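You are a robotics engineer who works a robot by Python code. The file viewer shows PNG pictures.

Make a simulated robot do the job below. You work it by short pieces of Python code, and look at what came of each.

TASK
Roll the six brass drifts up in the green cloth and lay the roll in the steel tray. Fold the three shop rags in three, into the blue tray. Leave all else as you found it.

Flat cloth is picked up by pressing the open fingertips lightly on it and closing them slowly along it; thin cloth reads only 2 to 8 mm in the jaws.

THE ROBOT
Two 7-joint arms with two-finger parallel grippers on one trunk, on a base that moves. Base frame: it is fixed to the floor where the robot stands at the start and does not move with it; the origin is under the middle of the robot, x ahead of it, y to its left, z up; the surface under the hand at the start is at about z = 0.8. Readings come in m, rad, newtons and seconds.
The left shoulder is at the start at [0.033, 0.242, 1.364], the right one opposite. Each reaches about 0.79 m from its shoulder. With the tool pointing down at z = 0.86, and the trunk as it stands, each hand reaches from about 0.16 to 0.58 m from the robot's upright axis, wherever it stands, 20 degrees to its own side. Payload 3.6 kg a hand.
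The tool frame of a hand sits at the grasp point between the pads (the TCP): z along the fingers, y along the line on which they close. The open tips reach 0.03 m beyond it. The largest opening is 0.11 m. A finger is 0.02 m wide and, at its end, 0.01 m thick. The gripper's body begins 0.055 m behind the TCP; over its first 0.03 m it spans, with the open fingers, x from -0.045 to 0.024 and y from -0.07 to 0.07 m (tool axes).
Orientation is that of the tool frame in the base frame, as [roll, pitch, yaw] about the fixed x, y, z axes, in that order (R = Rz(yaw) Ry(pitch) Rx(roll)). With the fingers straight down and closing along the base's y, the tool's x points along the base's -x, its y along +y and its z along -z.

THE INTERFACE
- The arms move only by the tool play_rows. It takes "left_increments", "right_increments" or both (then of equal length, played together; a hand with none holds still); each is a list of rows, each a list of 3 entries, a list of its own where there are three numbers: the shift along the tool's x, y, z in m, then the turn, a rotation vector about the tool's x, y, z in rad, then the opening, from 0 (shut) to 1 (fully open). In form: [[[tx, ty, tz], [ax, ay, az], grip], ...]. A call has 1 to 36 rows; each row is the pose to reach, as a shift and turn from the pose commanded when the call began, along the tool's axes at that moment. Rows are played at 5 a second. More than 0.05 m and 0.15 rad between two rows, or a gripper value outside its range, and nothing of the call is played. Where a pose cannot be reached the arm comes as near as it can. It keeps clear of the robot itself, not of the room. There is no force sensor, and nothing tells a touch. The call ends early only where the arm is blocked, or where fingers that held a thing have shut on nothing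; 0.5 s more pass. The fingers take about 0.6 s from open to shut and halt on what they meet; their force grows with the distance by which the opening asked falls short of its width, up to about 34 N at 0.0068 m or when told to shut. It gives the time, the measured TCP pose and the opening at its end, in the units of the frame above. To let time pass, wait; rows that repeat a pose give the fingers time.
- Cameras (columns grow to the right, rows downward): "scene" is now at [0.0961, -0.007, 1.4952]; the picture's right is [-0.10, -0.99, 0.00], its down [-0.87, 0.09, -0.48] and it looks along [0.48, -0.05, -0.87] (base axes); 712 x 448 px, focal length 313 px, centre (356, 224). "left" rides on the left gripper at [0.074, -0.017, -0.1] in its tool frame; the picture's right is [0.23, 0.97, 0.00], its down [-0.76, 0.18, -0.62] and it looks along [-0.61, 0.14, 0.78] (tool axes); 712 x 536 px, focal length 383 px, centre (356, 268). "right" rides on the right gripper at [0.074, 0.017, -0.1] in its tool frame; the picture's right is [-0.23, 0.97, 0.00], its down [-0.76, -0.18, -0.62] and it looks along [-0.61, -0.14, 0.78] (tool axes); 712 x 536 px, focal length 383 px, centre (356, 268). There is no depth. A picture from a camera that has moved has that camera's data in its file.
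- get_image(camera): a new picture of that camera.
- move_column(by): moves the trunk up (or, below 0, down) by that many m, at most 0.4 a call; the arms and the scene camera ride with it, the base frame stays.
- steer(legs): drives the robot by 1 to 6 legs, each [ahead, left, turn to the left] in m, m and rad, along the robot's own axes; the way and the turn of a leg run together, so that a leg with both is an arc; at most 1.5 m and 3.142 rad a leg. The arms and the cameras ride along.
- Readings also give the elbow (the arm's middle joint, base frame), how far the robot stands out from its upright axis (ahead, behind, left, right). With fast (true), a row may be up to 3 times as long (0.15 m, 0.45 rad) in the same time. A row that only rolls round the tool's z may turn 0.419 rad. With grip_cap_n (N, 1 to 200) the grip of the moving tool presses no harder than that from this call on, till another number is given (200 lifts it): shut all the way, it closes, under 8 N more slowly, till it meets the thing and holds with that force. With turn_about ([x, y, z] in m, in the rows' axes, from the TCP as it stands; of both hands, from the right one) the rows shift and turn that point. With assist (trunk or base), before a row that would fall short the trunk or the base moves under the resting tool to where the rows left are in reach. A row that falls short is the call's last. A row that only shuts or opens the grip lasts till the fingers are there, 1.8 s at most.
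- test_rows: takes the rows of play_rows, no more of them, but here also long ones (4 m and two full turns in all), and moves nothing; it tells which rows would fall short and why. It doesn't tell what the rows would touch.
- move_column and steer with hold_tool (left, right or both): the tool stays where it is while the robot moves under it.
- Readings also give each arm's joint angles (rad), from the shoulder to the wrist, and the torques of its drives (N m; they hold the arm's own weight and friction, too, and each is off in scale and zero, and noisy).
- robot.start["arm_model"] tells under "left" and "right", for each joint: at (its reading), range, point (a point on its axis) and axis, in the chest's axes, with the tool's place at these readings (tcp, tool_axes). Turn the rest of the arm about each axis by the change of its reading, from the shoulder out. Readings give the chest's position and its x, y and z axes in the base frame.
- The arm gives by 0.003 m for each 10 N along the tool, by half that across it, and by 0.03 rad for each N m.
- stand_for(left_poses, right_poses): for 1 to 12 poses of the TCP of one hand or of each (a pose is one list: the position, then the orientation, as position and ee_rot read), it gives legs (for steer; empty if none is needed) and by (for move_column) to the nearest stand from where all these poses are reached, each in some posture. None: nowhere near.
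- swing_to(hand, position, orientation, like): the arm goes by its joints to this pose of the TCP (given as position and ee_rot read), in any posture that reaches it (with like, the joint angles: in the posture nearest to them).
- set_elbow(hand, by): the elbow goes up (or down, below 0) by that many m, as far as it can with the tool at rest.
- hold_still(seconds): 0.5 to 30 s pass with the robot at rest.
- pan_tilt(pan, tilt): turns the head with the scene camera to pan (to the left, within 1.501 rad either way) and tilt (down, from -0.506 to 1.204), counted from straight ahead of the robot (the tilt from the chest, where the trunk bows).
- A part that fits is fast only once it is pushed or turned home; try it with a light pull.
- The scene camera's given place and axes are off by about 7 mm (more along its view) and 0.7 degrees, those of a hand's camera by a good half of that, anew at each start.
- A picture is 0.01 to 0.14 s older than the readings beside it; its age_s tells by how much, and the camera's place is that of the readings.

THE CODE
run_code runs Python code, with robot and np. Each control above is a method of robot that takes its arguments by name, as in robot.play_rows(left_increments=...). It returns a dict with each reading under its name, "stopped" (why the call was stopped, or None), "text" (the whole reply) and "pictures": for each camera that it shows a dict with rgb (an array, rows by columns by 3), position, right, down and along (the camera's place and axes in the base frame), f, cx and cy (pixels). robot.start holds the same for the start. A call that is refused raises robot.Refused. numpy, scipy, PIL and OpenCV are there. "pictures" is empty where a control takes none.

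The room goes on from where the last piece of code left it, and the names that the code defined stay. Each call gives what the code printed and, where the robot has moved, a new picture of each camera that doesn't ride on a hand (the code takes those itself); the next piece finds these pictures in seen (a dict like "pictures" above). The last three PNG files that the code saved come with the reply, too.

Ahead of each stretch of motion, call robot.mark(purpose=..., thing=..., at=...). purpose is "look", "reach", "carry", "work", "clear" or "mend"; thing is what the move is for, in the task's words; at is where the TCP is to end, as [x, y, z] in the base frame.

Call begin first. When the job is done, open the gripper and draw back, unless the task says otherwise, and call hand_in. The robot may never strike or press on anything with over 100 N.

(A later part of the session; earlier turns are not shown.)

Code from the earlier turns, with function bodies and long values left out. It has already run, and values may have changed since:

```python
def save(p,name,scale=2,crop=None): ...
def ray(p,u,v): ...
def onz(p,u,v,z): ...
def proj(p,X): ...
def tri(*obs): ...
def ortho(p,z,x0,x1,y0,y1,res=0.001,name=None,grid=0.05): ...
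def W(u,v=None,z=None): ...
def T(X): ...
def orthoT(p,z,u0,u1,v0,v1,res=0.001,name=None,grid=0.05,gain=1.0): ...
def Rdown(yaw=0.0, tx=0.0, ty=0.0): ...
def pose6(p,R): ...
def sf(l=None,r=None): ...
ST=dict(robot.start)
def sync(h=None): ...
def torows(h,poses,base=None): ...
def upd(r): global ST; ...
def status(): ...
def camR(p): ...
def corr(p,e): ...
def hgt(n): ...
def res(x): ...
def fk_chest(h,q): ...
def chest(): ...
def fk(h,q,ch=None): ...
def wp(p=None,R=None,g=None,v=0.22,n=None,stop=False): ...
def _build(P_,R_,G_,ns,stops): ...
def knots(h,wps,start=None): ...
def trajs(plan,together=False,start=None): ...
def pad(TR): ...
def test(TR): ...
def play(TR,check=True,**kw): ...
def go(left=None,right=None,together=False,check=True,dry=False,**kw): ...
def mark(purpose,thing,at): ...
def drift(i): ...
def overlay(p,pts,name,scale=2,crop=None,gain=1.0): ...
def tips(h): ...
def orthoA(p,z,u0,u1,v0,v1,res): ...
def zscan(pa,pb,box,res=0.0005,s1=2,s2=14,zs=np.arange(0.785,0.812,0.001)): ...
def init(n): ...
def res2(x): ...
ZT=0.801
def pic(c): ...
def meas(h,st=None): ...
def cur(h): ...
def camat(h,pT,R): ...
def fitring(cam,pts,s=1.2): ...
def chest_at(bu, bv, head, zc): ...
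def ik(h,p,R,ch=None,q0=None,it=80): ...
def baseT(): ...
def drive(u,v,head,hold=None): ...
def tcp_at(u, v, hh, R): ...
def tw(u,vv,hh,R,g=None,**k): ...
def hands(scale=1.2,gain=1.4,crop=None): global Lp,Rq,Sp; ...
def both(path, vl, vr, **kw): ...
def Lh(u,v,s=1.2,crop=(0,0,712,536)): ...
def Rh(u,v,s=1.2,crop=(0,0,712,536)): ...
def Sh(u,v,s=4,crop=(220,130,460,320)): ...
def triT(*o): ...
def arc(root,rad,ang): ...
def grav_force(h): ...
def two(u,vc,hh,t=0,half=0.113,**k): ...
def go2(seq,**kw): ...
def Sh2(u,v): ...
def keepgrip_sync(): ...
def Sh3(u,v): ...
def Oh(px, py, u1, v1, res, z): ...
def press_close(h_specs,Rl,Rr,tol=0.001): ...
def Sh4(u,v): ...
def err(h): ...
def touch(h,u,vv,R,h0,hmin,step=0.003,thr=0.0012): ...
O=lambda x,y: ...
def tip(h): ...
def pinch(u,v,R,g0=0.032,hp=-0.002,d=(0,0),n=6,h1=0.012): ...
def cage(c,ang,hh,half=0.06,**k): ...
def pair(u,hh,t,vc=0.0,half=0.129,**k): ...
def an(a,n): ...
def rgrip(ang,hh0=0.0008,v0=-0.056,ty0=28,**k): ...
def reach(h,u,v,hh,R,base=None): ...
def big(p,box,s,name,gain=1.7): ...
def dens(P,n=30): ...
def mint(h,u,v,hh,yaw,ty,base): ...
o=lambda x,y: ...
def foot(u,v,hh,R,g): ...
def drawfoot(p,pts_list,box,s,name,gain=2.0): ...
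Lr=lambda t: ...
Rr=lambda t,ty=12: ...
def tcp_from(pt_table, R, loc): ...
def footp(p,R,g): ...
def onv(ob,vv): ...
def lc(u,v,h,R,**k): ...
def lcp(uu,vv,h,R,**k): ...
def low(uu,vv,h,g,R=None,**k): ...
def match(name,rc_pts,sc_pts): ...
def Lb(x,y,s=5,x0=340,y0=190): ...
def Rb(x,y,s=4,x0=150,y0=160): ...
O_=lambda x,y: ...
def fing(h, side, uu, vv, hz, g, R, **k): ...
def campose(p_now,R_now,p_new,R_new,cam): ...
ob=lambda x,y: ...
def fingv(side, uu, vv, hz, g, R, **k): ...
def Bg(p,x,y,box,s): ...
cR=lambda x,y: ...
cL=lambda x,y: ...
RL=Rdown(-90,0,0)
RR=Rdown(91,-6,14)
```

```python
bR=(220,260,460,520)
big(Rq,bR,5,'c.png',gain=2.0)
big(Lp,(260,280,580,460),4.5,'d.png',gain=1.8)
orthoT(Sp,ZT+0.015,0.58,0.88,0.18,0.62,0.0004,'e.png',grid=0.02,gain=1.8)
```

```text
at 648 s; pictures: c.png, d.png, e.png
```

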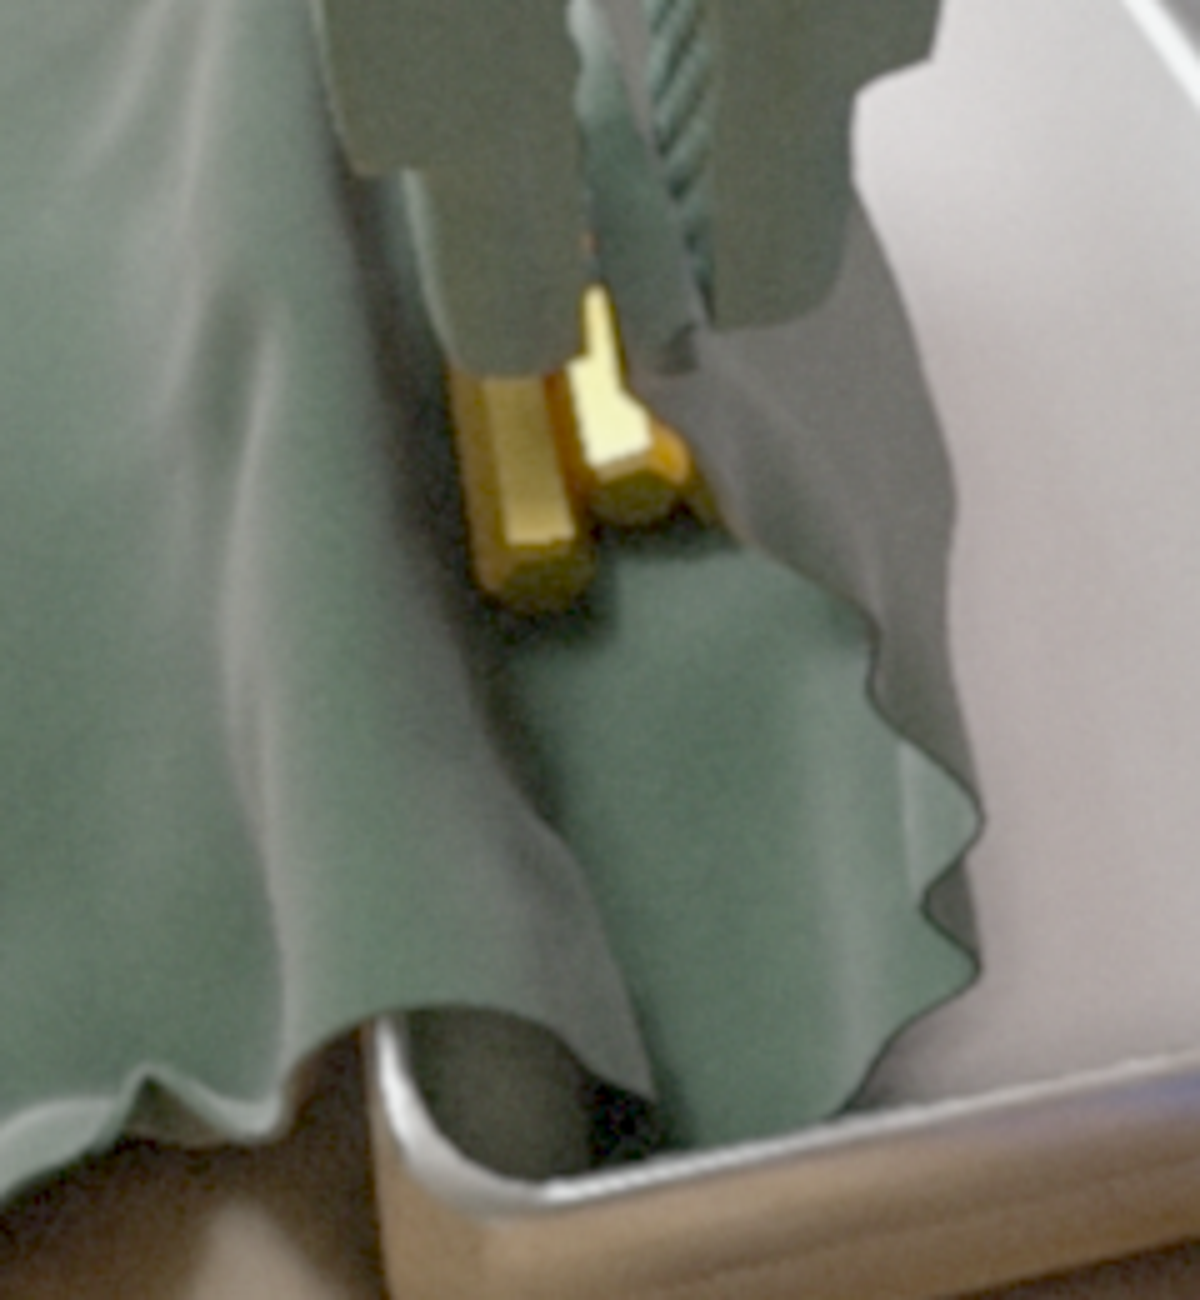

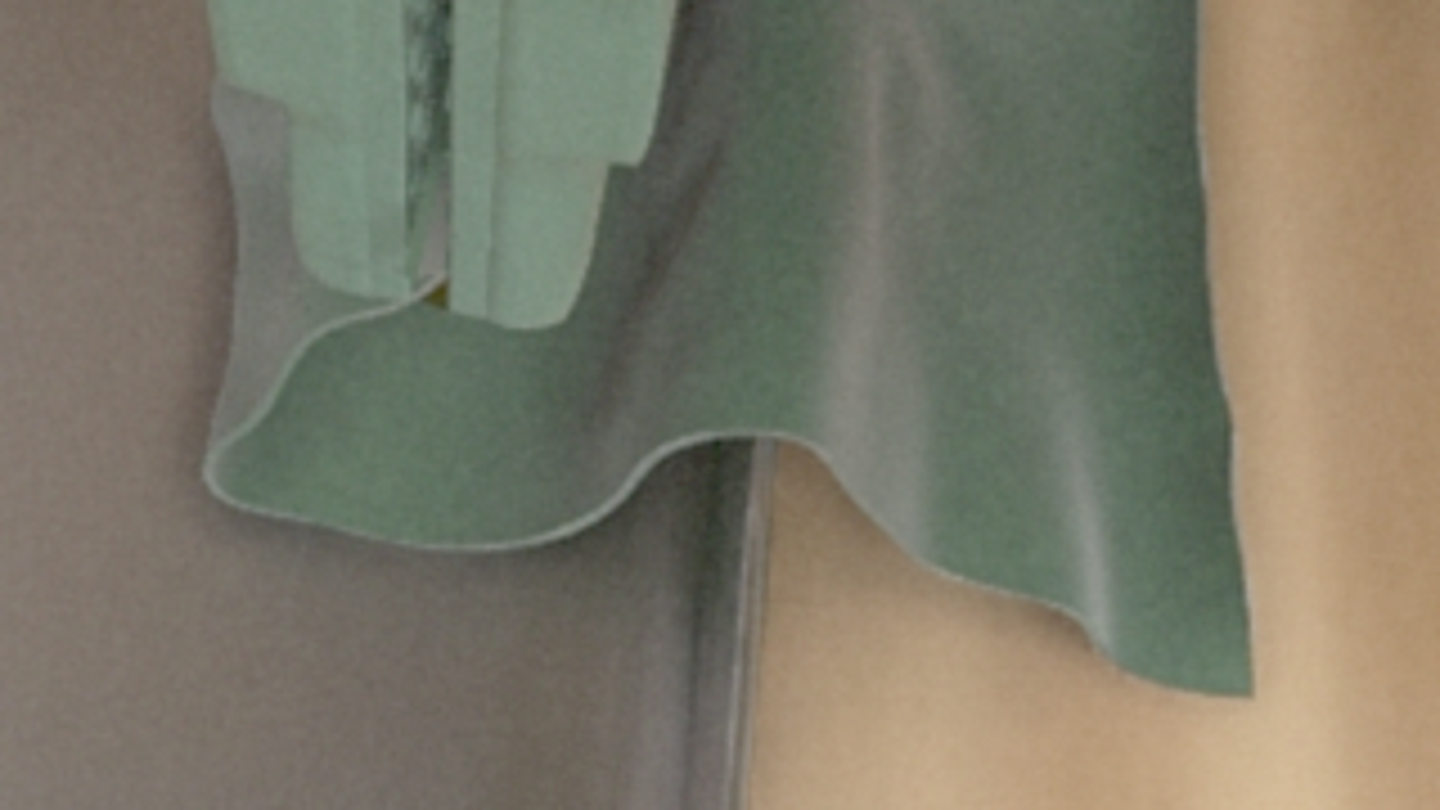

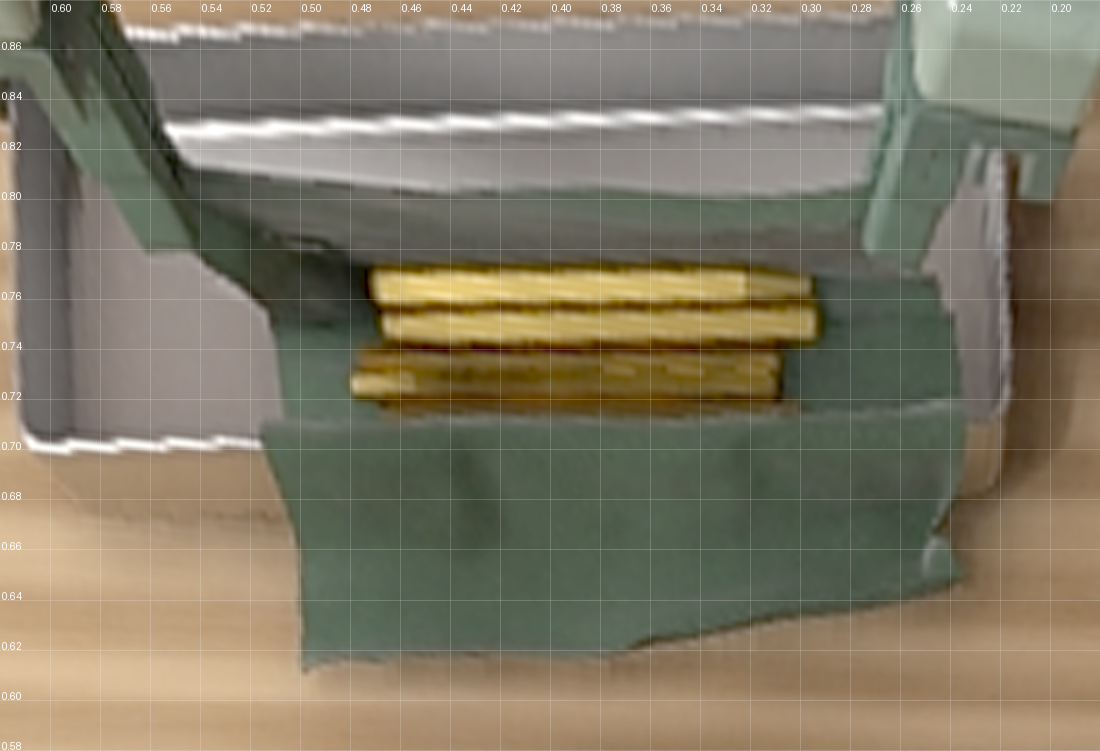

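```python
mark('work','green cloth',(0.692,0.51,0.905))
RR=Rdown(91,-5,14)
go2([(tw(0.705,0.511,0.085,RL,v=0.035),tw(0.700,0.263,0.091,RR,v=0.035)),
     (tw(0.692,0.511,0.074,RL,v=0.035,stop=True),tw(0.686,0.263,0.079,RR,v=0.035,stop=True))])
status(); hands()
overlay(Sp,[],'b.png',6,crop=(160,70,390,230),gain=1.8)
```

```text
left T [0.6927 0.5107 0.9057] open 0.002 err [ 0.7 -0.3 -0.3] ang 0.0 q [0.922, 0.449, -0.634, 1.449, 1.709, -2.424, -0.112]
right T [0.6832 0.256  0.912 ] open 0.0074 err [-0.3  0.3 -0.4] ang 0.005 q [1.281, 0.295, -1.323, 1.396, 1.693, -1.621, -0.084]
base T [0.148 0.275] head -0.4 chest [0.196 0.278 1.214] t 649.8
at 650 s; pictures: scene, h.png, b.png
```

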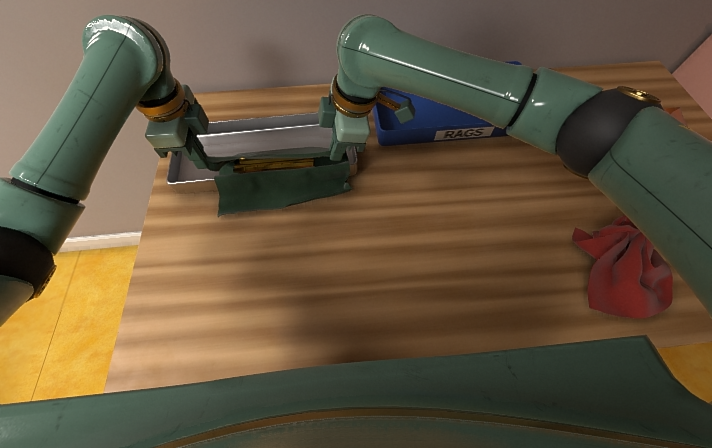

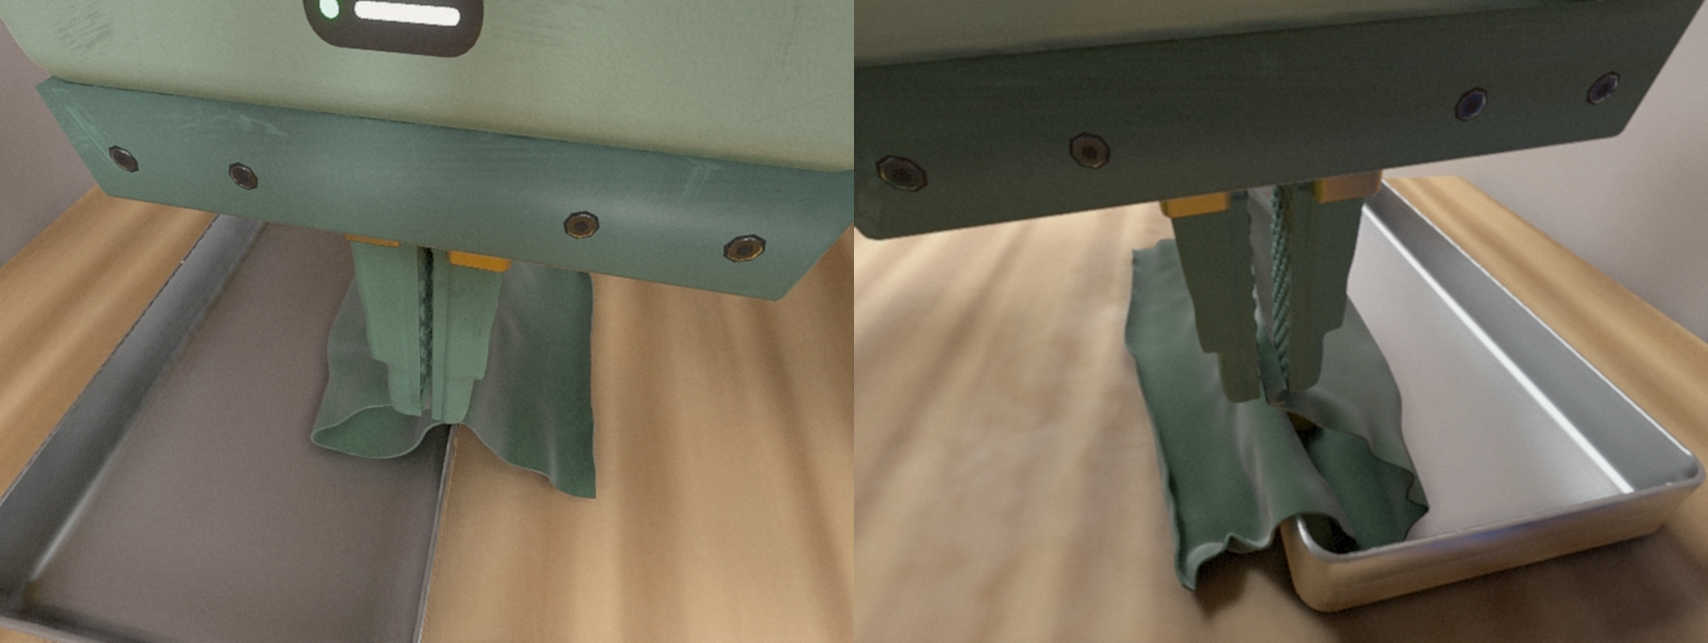

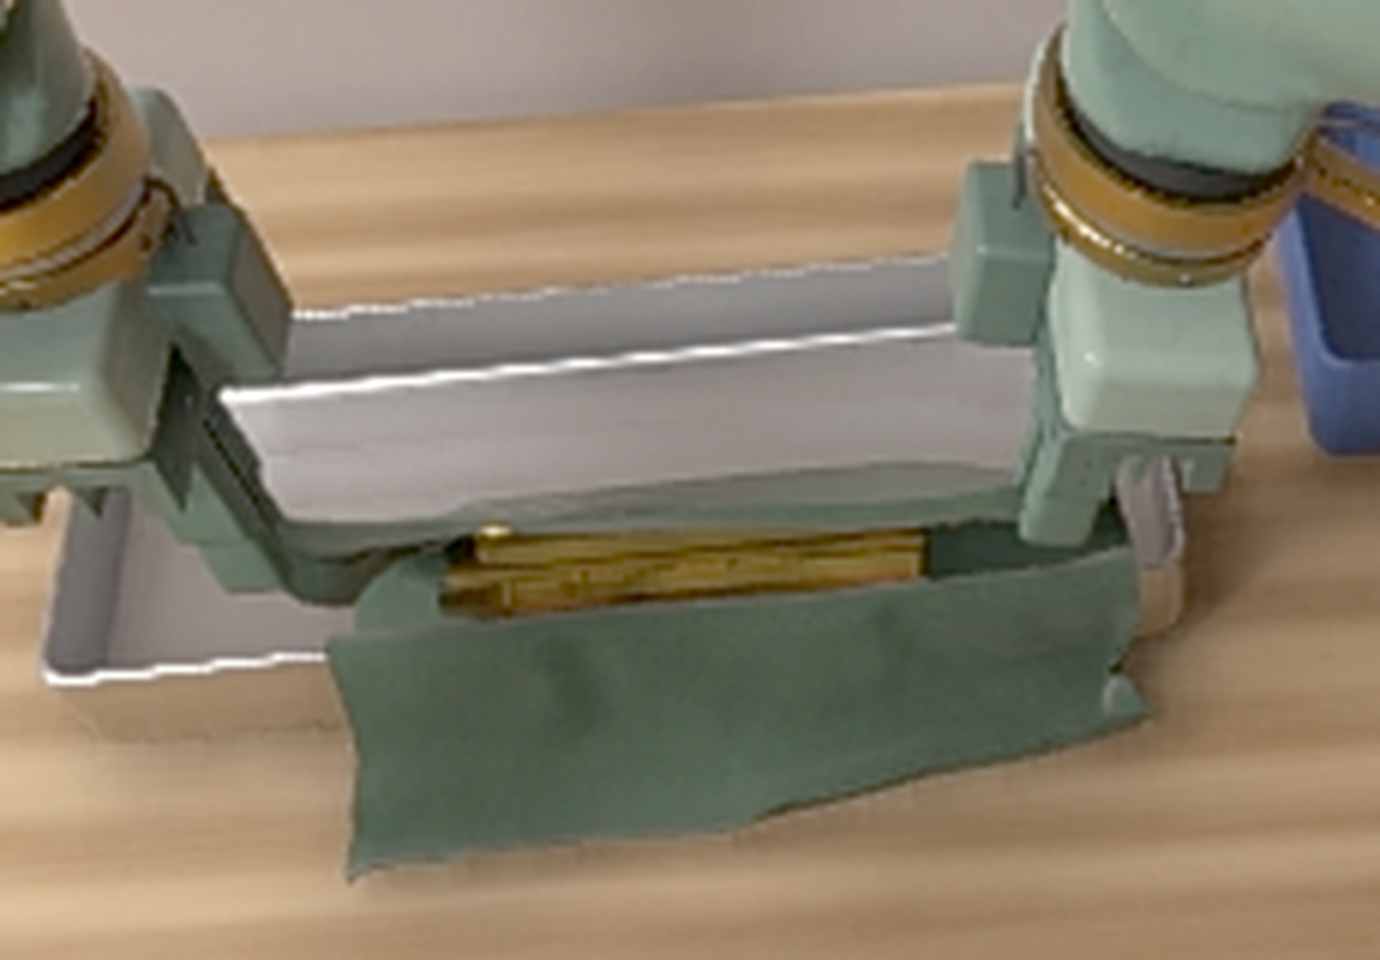

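```python
bR=(260,230,520,480)
big(Rq,bR,5,'c.png',gain=2.0)
big(Lp,(230,220,550,440),4.5,'d.png',gain=1.8)
orthoT(Sp,ZT+0.025,0.64,0.84,0.2,0.58,0.0003,'e.png',grid=0.02,gain=1.8)
print(ST['left'].keys() if isinstance(ST,dict) and 'left' in ST else list(ST.keys()))
```

```text
['stopped', 'text', 'clock', 'left_position', 'left_ee_rot', 'left_opening', 'left_joint angles', 'left_joint torques', 'left_elbow', 'right_position', 'right_ee_rot', 'right_opening', 'right_joint angles', 'right_joint torques', 'right_elbow', 'trunk travel left (down, up)', 'robot x, y, heading', 'stands out', 'chest position', 'chest axes', 'head pan, tilt', 'pictures', 'arm_model', "left joints allow a turn about the tool's z of", "right joints allow a turn about the tool's z of", 'stopped in row 3 (left hand)', 'cut short']
at 650 s; pictures: c.png, d.png, e.png
```

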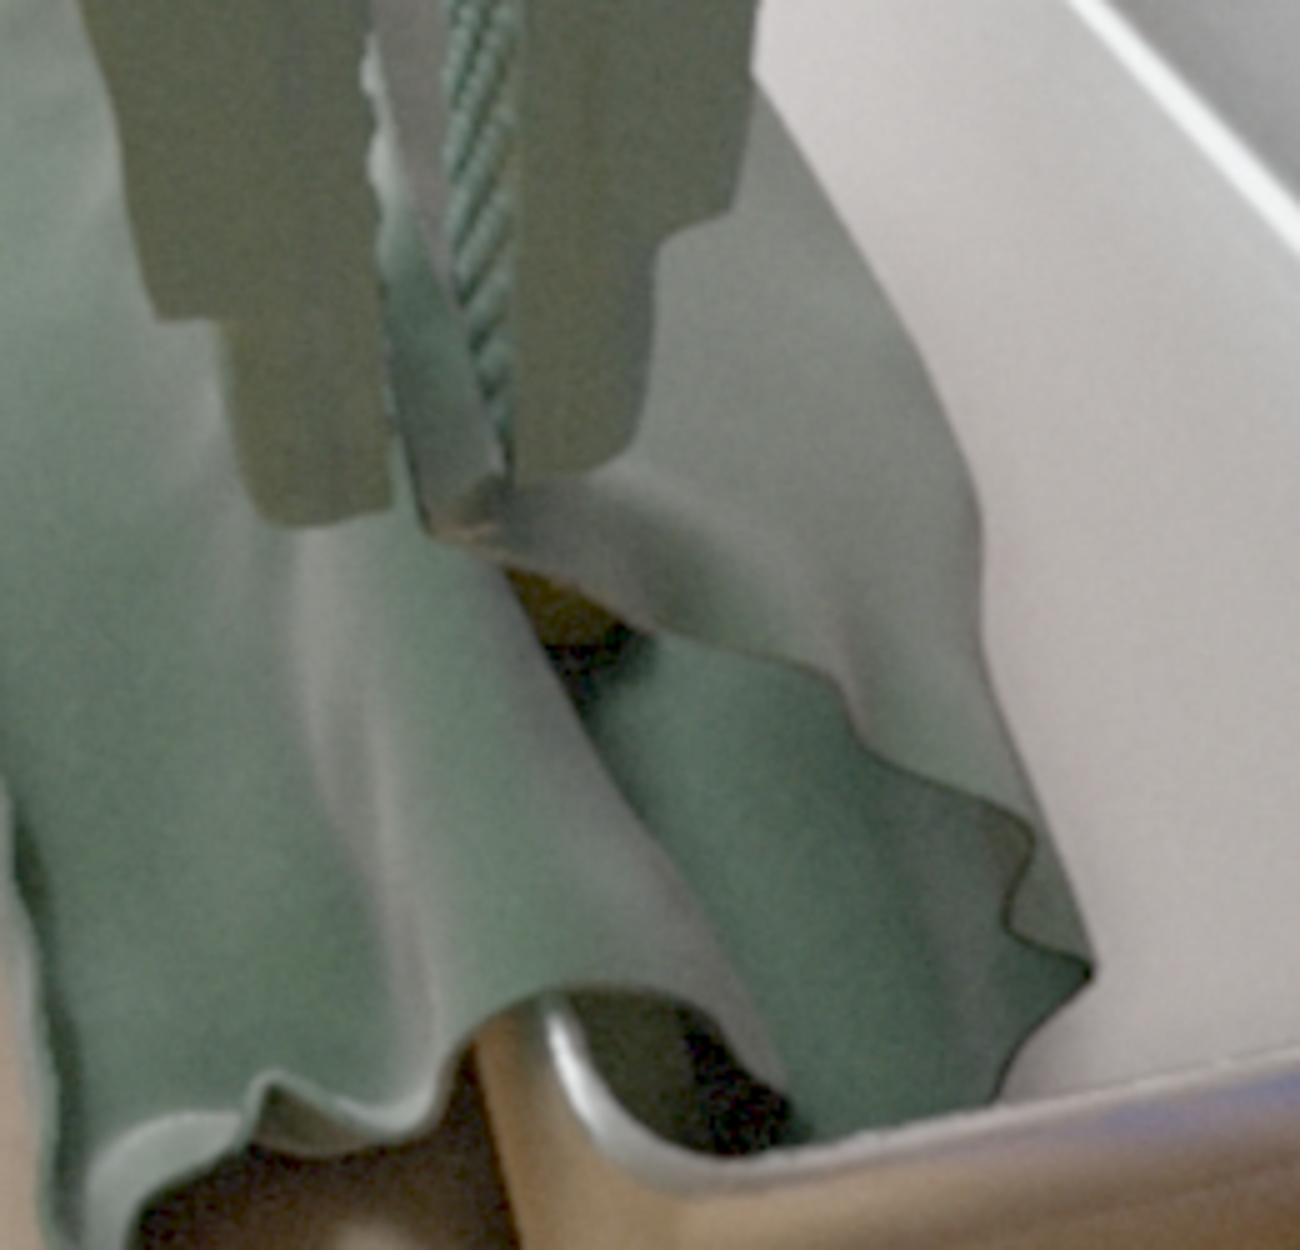

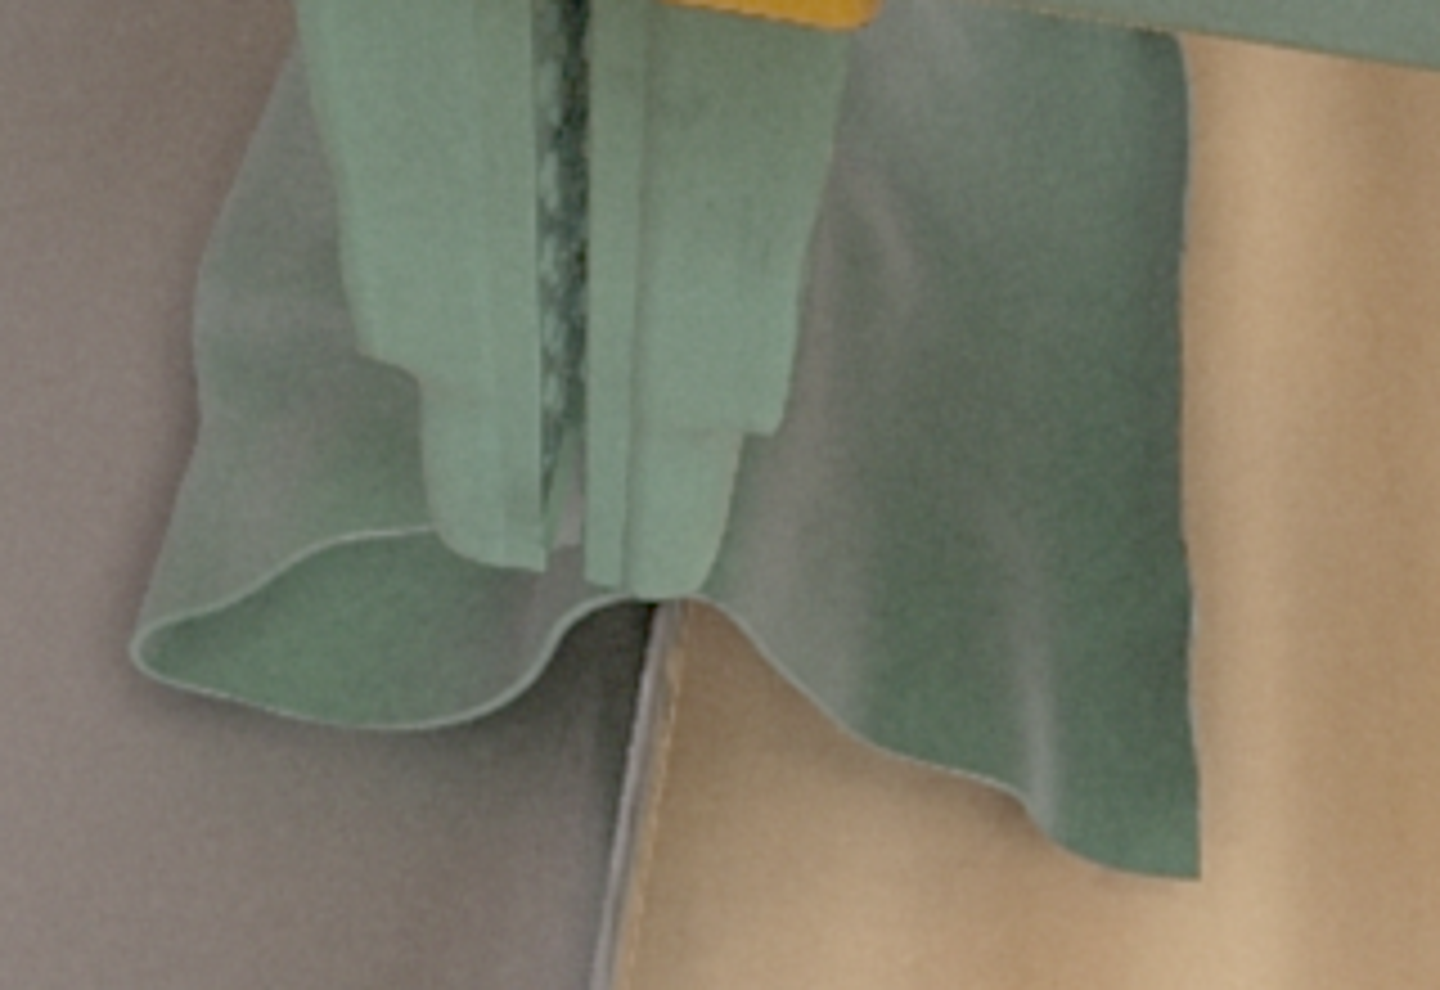

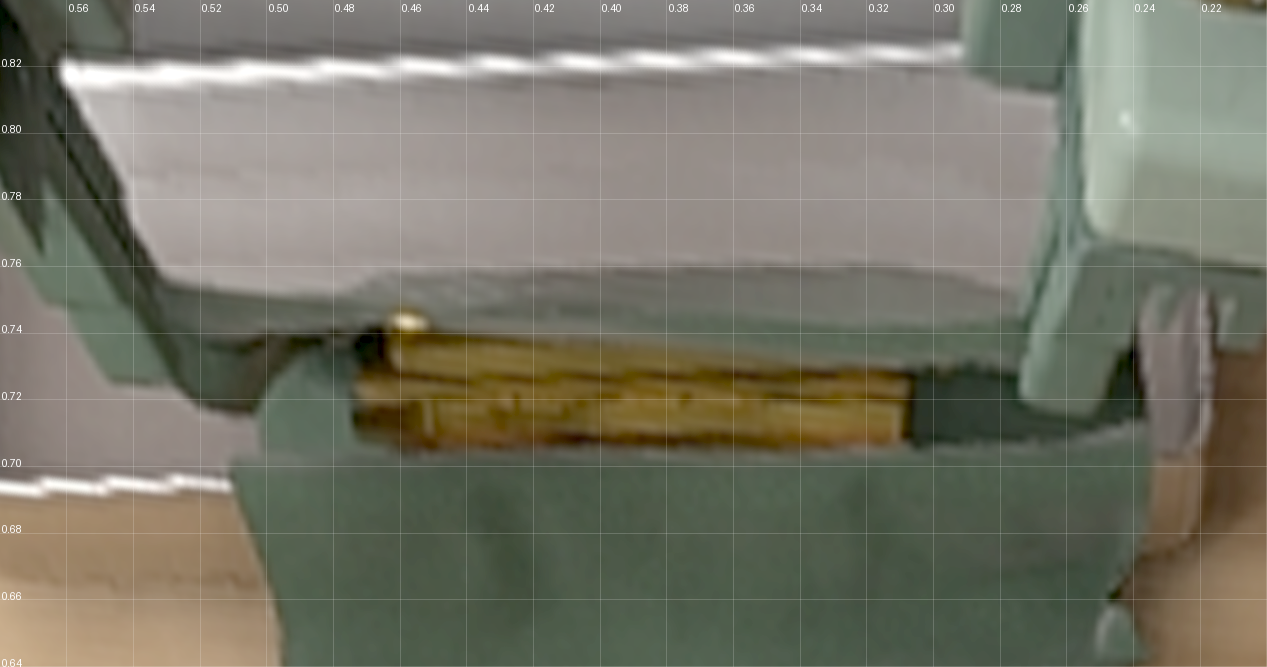

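```python
mark('work','green cloth',(0.684,0.51,0.908))
go2([(tw(0.684,0.511,0.076,RL,n=3,stop=True),tw(0.677,0.263,0.081,RR,n=3,stop=True))])
status(); hands()
orthoT(Sp,ZT+0.025,0.64,0.84,0.2,0.58,0.0003,'e.png',grid=0.02,gain=1.8)
```

```text
left T [0.6844 0.5107 0.9073] open 0.002 err [ 0.4 -0.3 -0.7] ang 0.003 q [0.909, 0.473, -0.646, 1.496, 1.744, -2.436, -0.073]
right T [0.6746 0.2552 0.914 ] open 0.0074 err [ 0.2 -0.5 -0.4] ang 0.005 q [1.279, 0.314, -1.33, 1.449, 1.695, -1.628, -0.049]
base T [0.148 0.275] head -0.4 chest [0.196 0.278 1.214] t 651.0
at 651 s; pictures: scene, h.png, e.png
```

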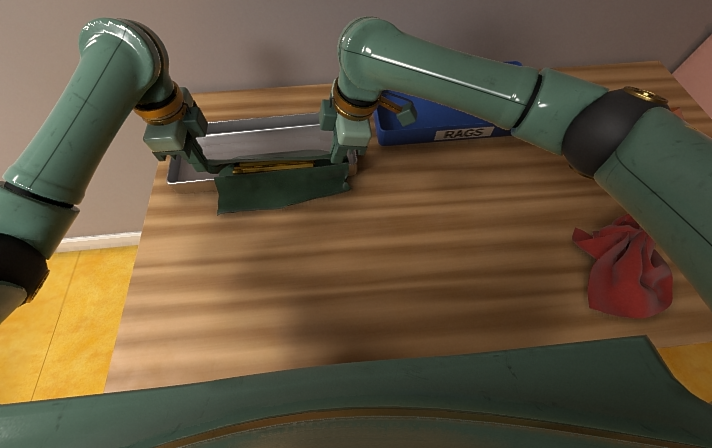

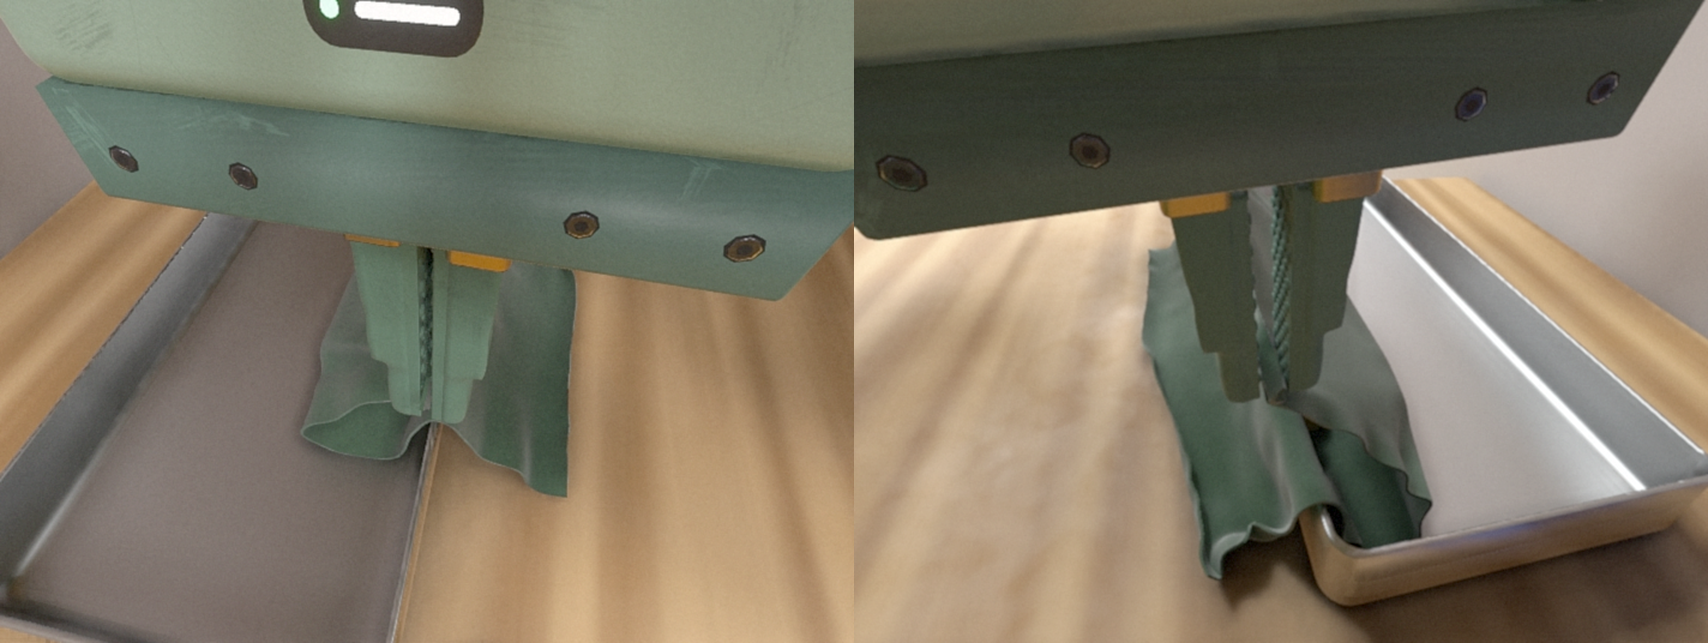

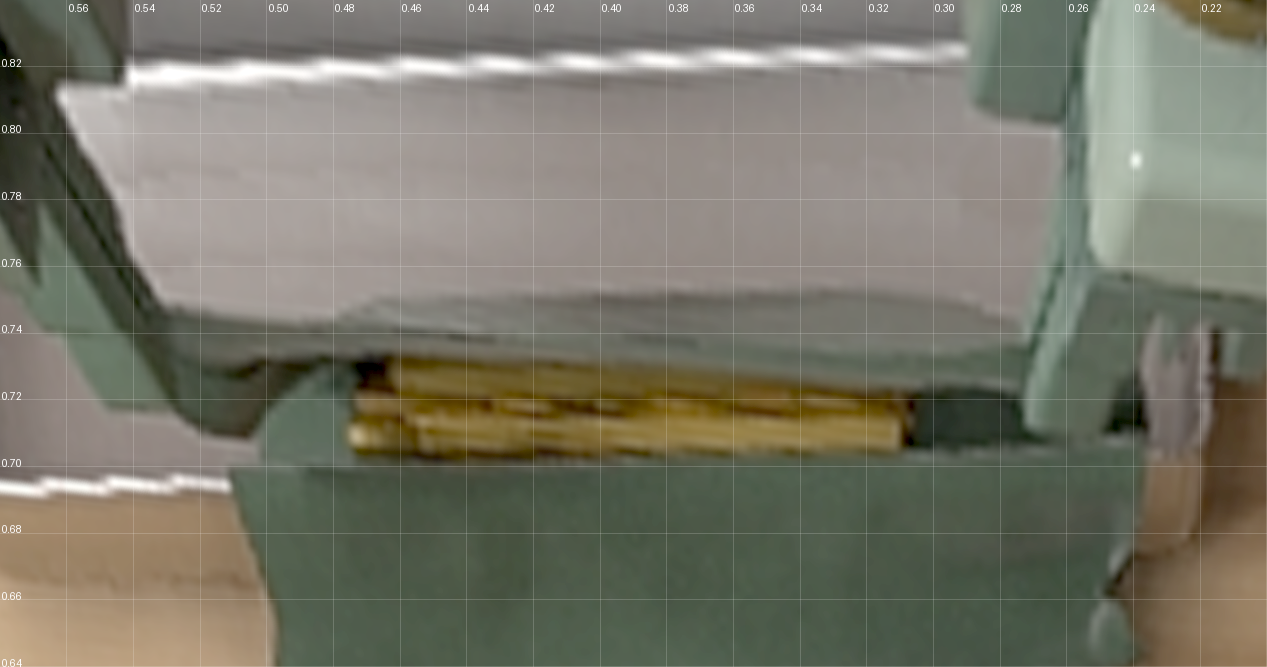

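```python
mark('work','green cloth',(0.82,0.51,0.885))
go2([(tw(0.71,0.510,0.086,RL,v=0.09),tw(0.705,0.264,0.091,RR,v=0.09)),
     (tw(0.755,0.510,0.095,Rdown(-90,-2,0),v=0.1),tw(0.752,0.264,0.099,Rdown(91,-11,14),v=0.1)),
     (tw(0.80,0.510,0.081,Rdown(-90,-11,0),v=0.1),tw(0.80,0.264,0.086,Rdown(91,-19,14),v=0.1)),
     (tw(0.832,0.510,0.053,Rdown(-90,-18,0),v=0.08,stop=True),tw(0.834,0.264,0.058,Rdown(91,-26,14),v=0.08,stop=True))])
status(); hands()
overlay(Sp,[],'b.png',6,crop=(160,70,390,230),gain=1.8)
orthoT(Sp,ZT+0.015,0.64,0.88,0.2,0.58,0.0003,'e.png',grid=0.02,gain=1.8)
```

```text
left T [0.8235 0.51   0.8833] open 0.002 err [ 0.7  0.  -0.2] ang 0.004 q [1.1, 0.269, -0.66, 0.899, 1.075, -1.644, -0.764]
right T [0.8211 0.2565 0.8883] open 0.002 err [-0.1 -0.3  0.1] ang 0.004 q [1.286, 0.059, -1.267, 0.798, 1.3, -1.14, -0.607]
base T [0.148 0.275] head -0.4 chest [0.195 0.278 1.214] t 653.8
at 654 s; pictures: scene, h.png, b.png, e.png
```

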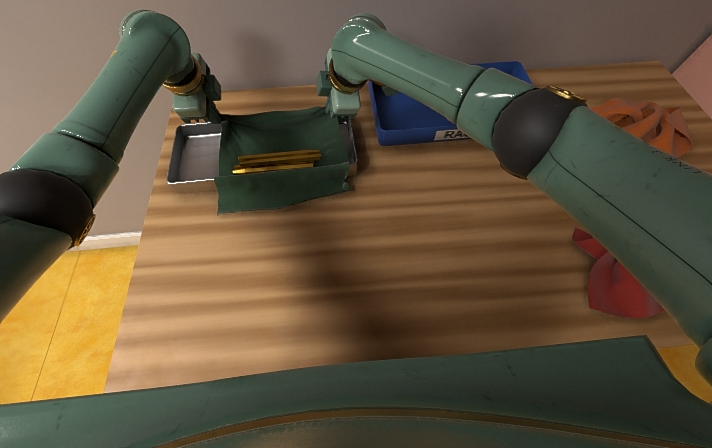

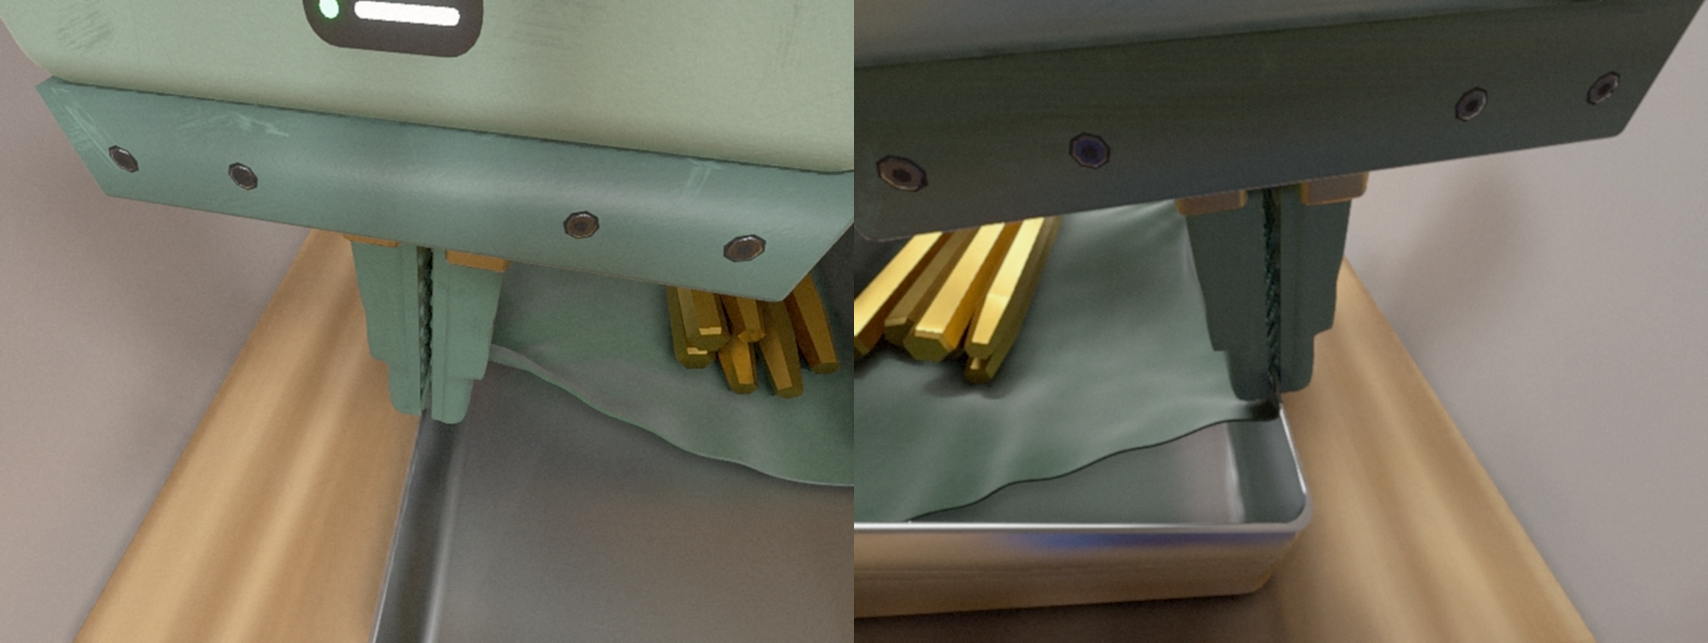

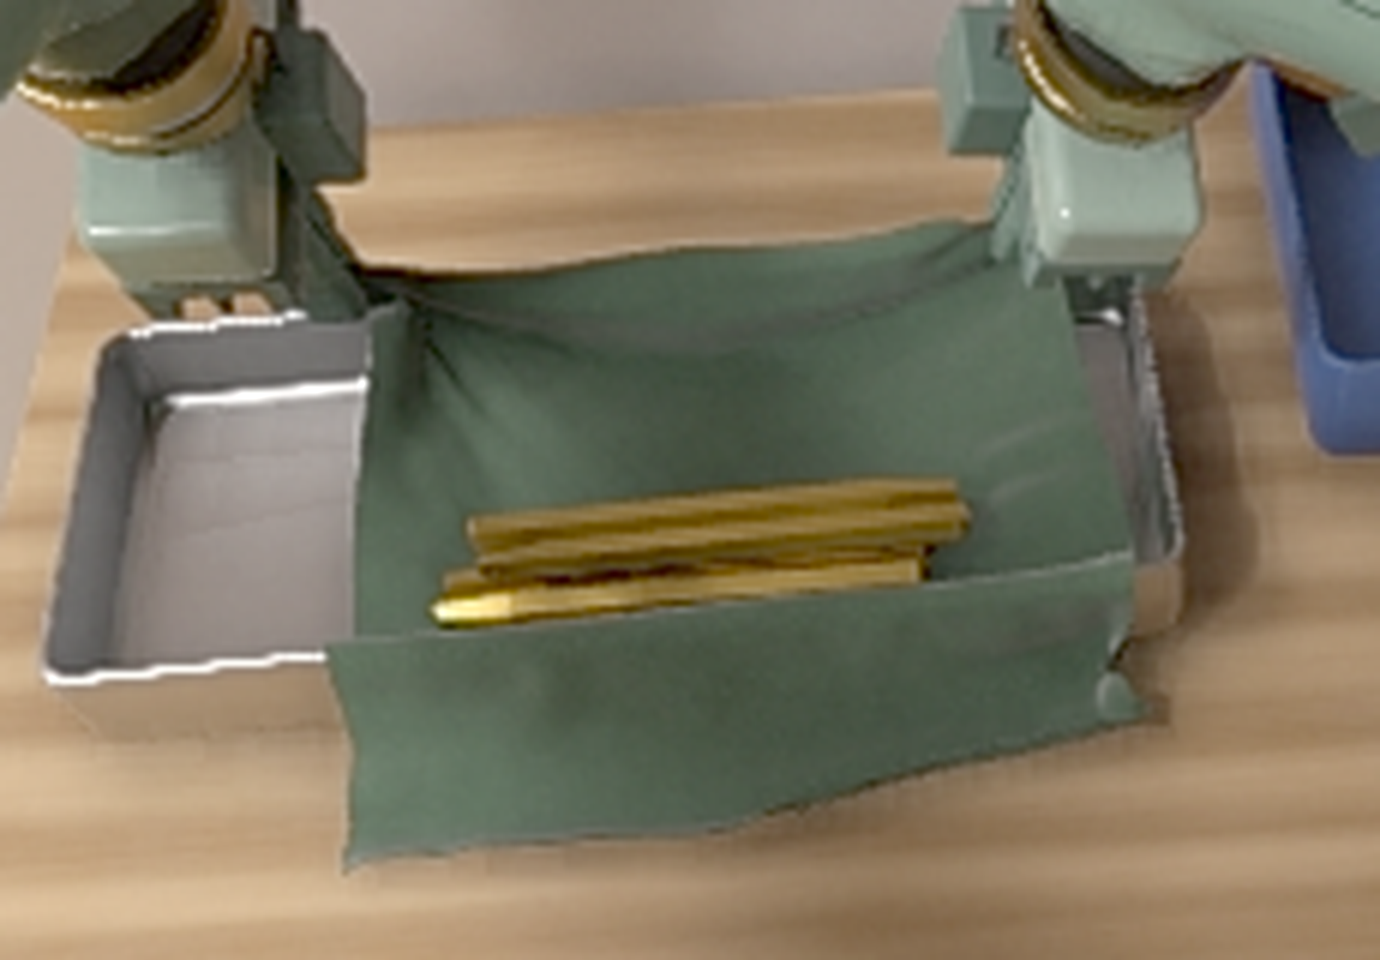

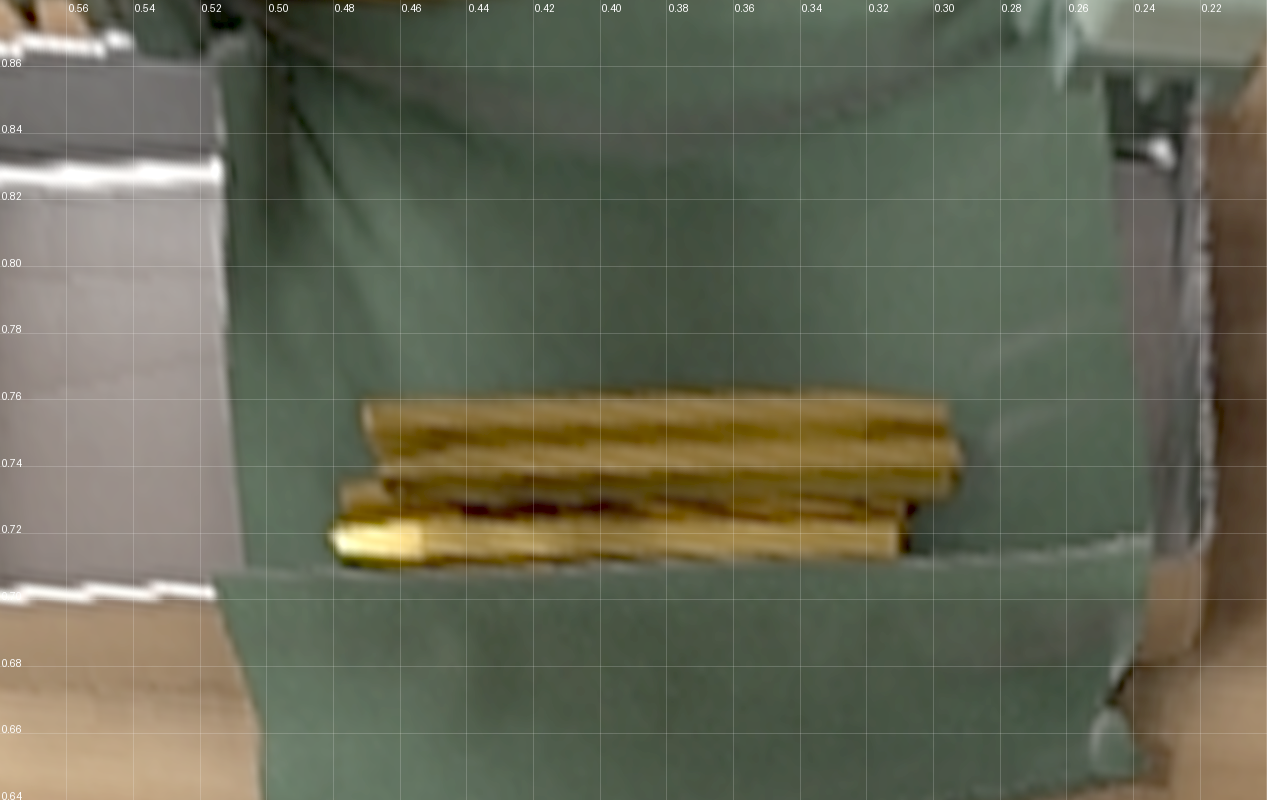

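```python
mark('work','green cloth',(0.845,0.51,0.875))
go2([(tw(0.843,0.510,0.046,Rdown(-90,-21,0),n=3),tw(0.846,0.264,0.051,Rdown(91,-29,14),n=3)),
     (tw(0.857,0.510,0.046,Rdown(-90,-25,0),n=4,stop=True),tw(0.861,0.264,0.051,Rdown(91,-33,14),n=4,stop=True))])
status(); hands()
overlay(Sp,[],'b.png',6,crop=(160,70,390,230),gain=1.8)
orthoT(Sp,ZT+0.015,0.64,0.88,0.2,0.58,0.0003,'e.png',grid=0.02,gain=1.8)
```

```text
left T [0.8446 0.51   0.8752] open 0.002 err [ 0.3 -0.   0.1] ang 0.006 q [1.094, 0.264, -0.686, 0.855, 0.97, -1.428, -0.845]
right T [0.8449 0.2572 0.8792] open 0.002 err [-0.3  0.4 -0.1] ang 0.002 q [1.278, 0.009, -1.285, 0.675, 1.178, -0.944, -0.693]
base T [0.148 0.275] head -0.4 chest [0.195 0.278 1.214] t 655.7
at 656 s; pictures: scene, h.png, b.png, e.png
```

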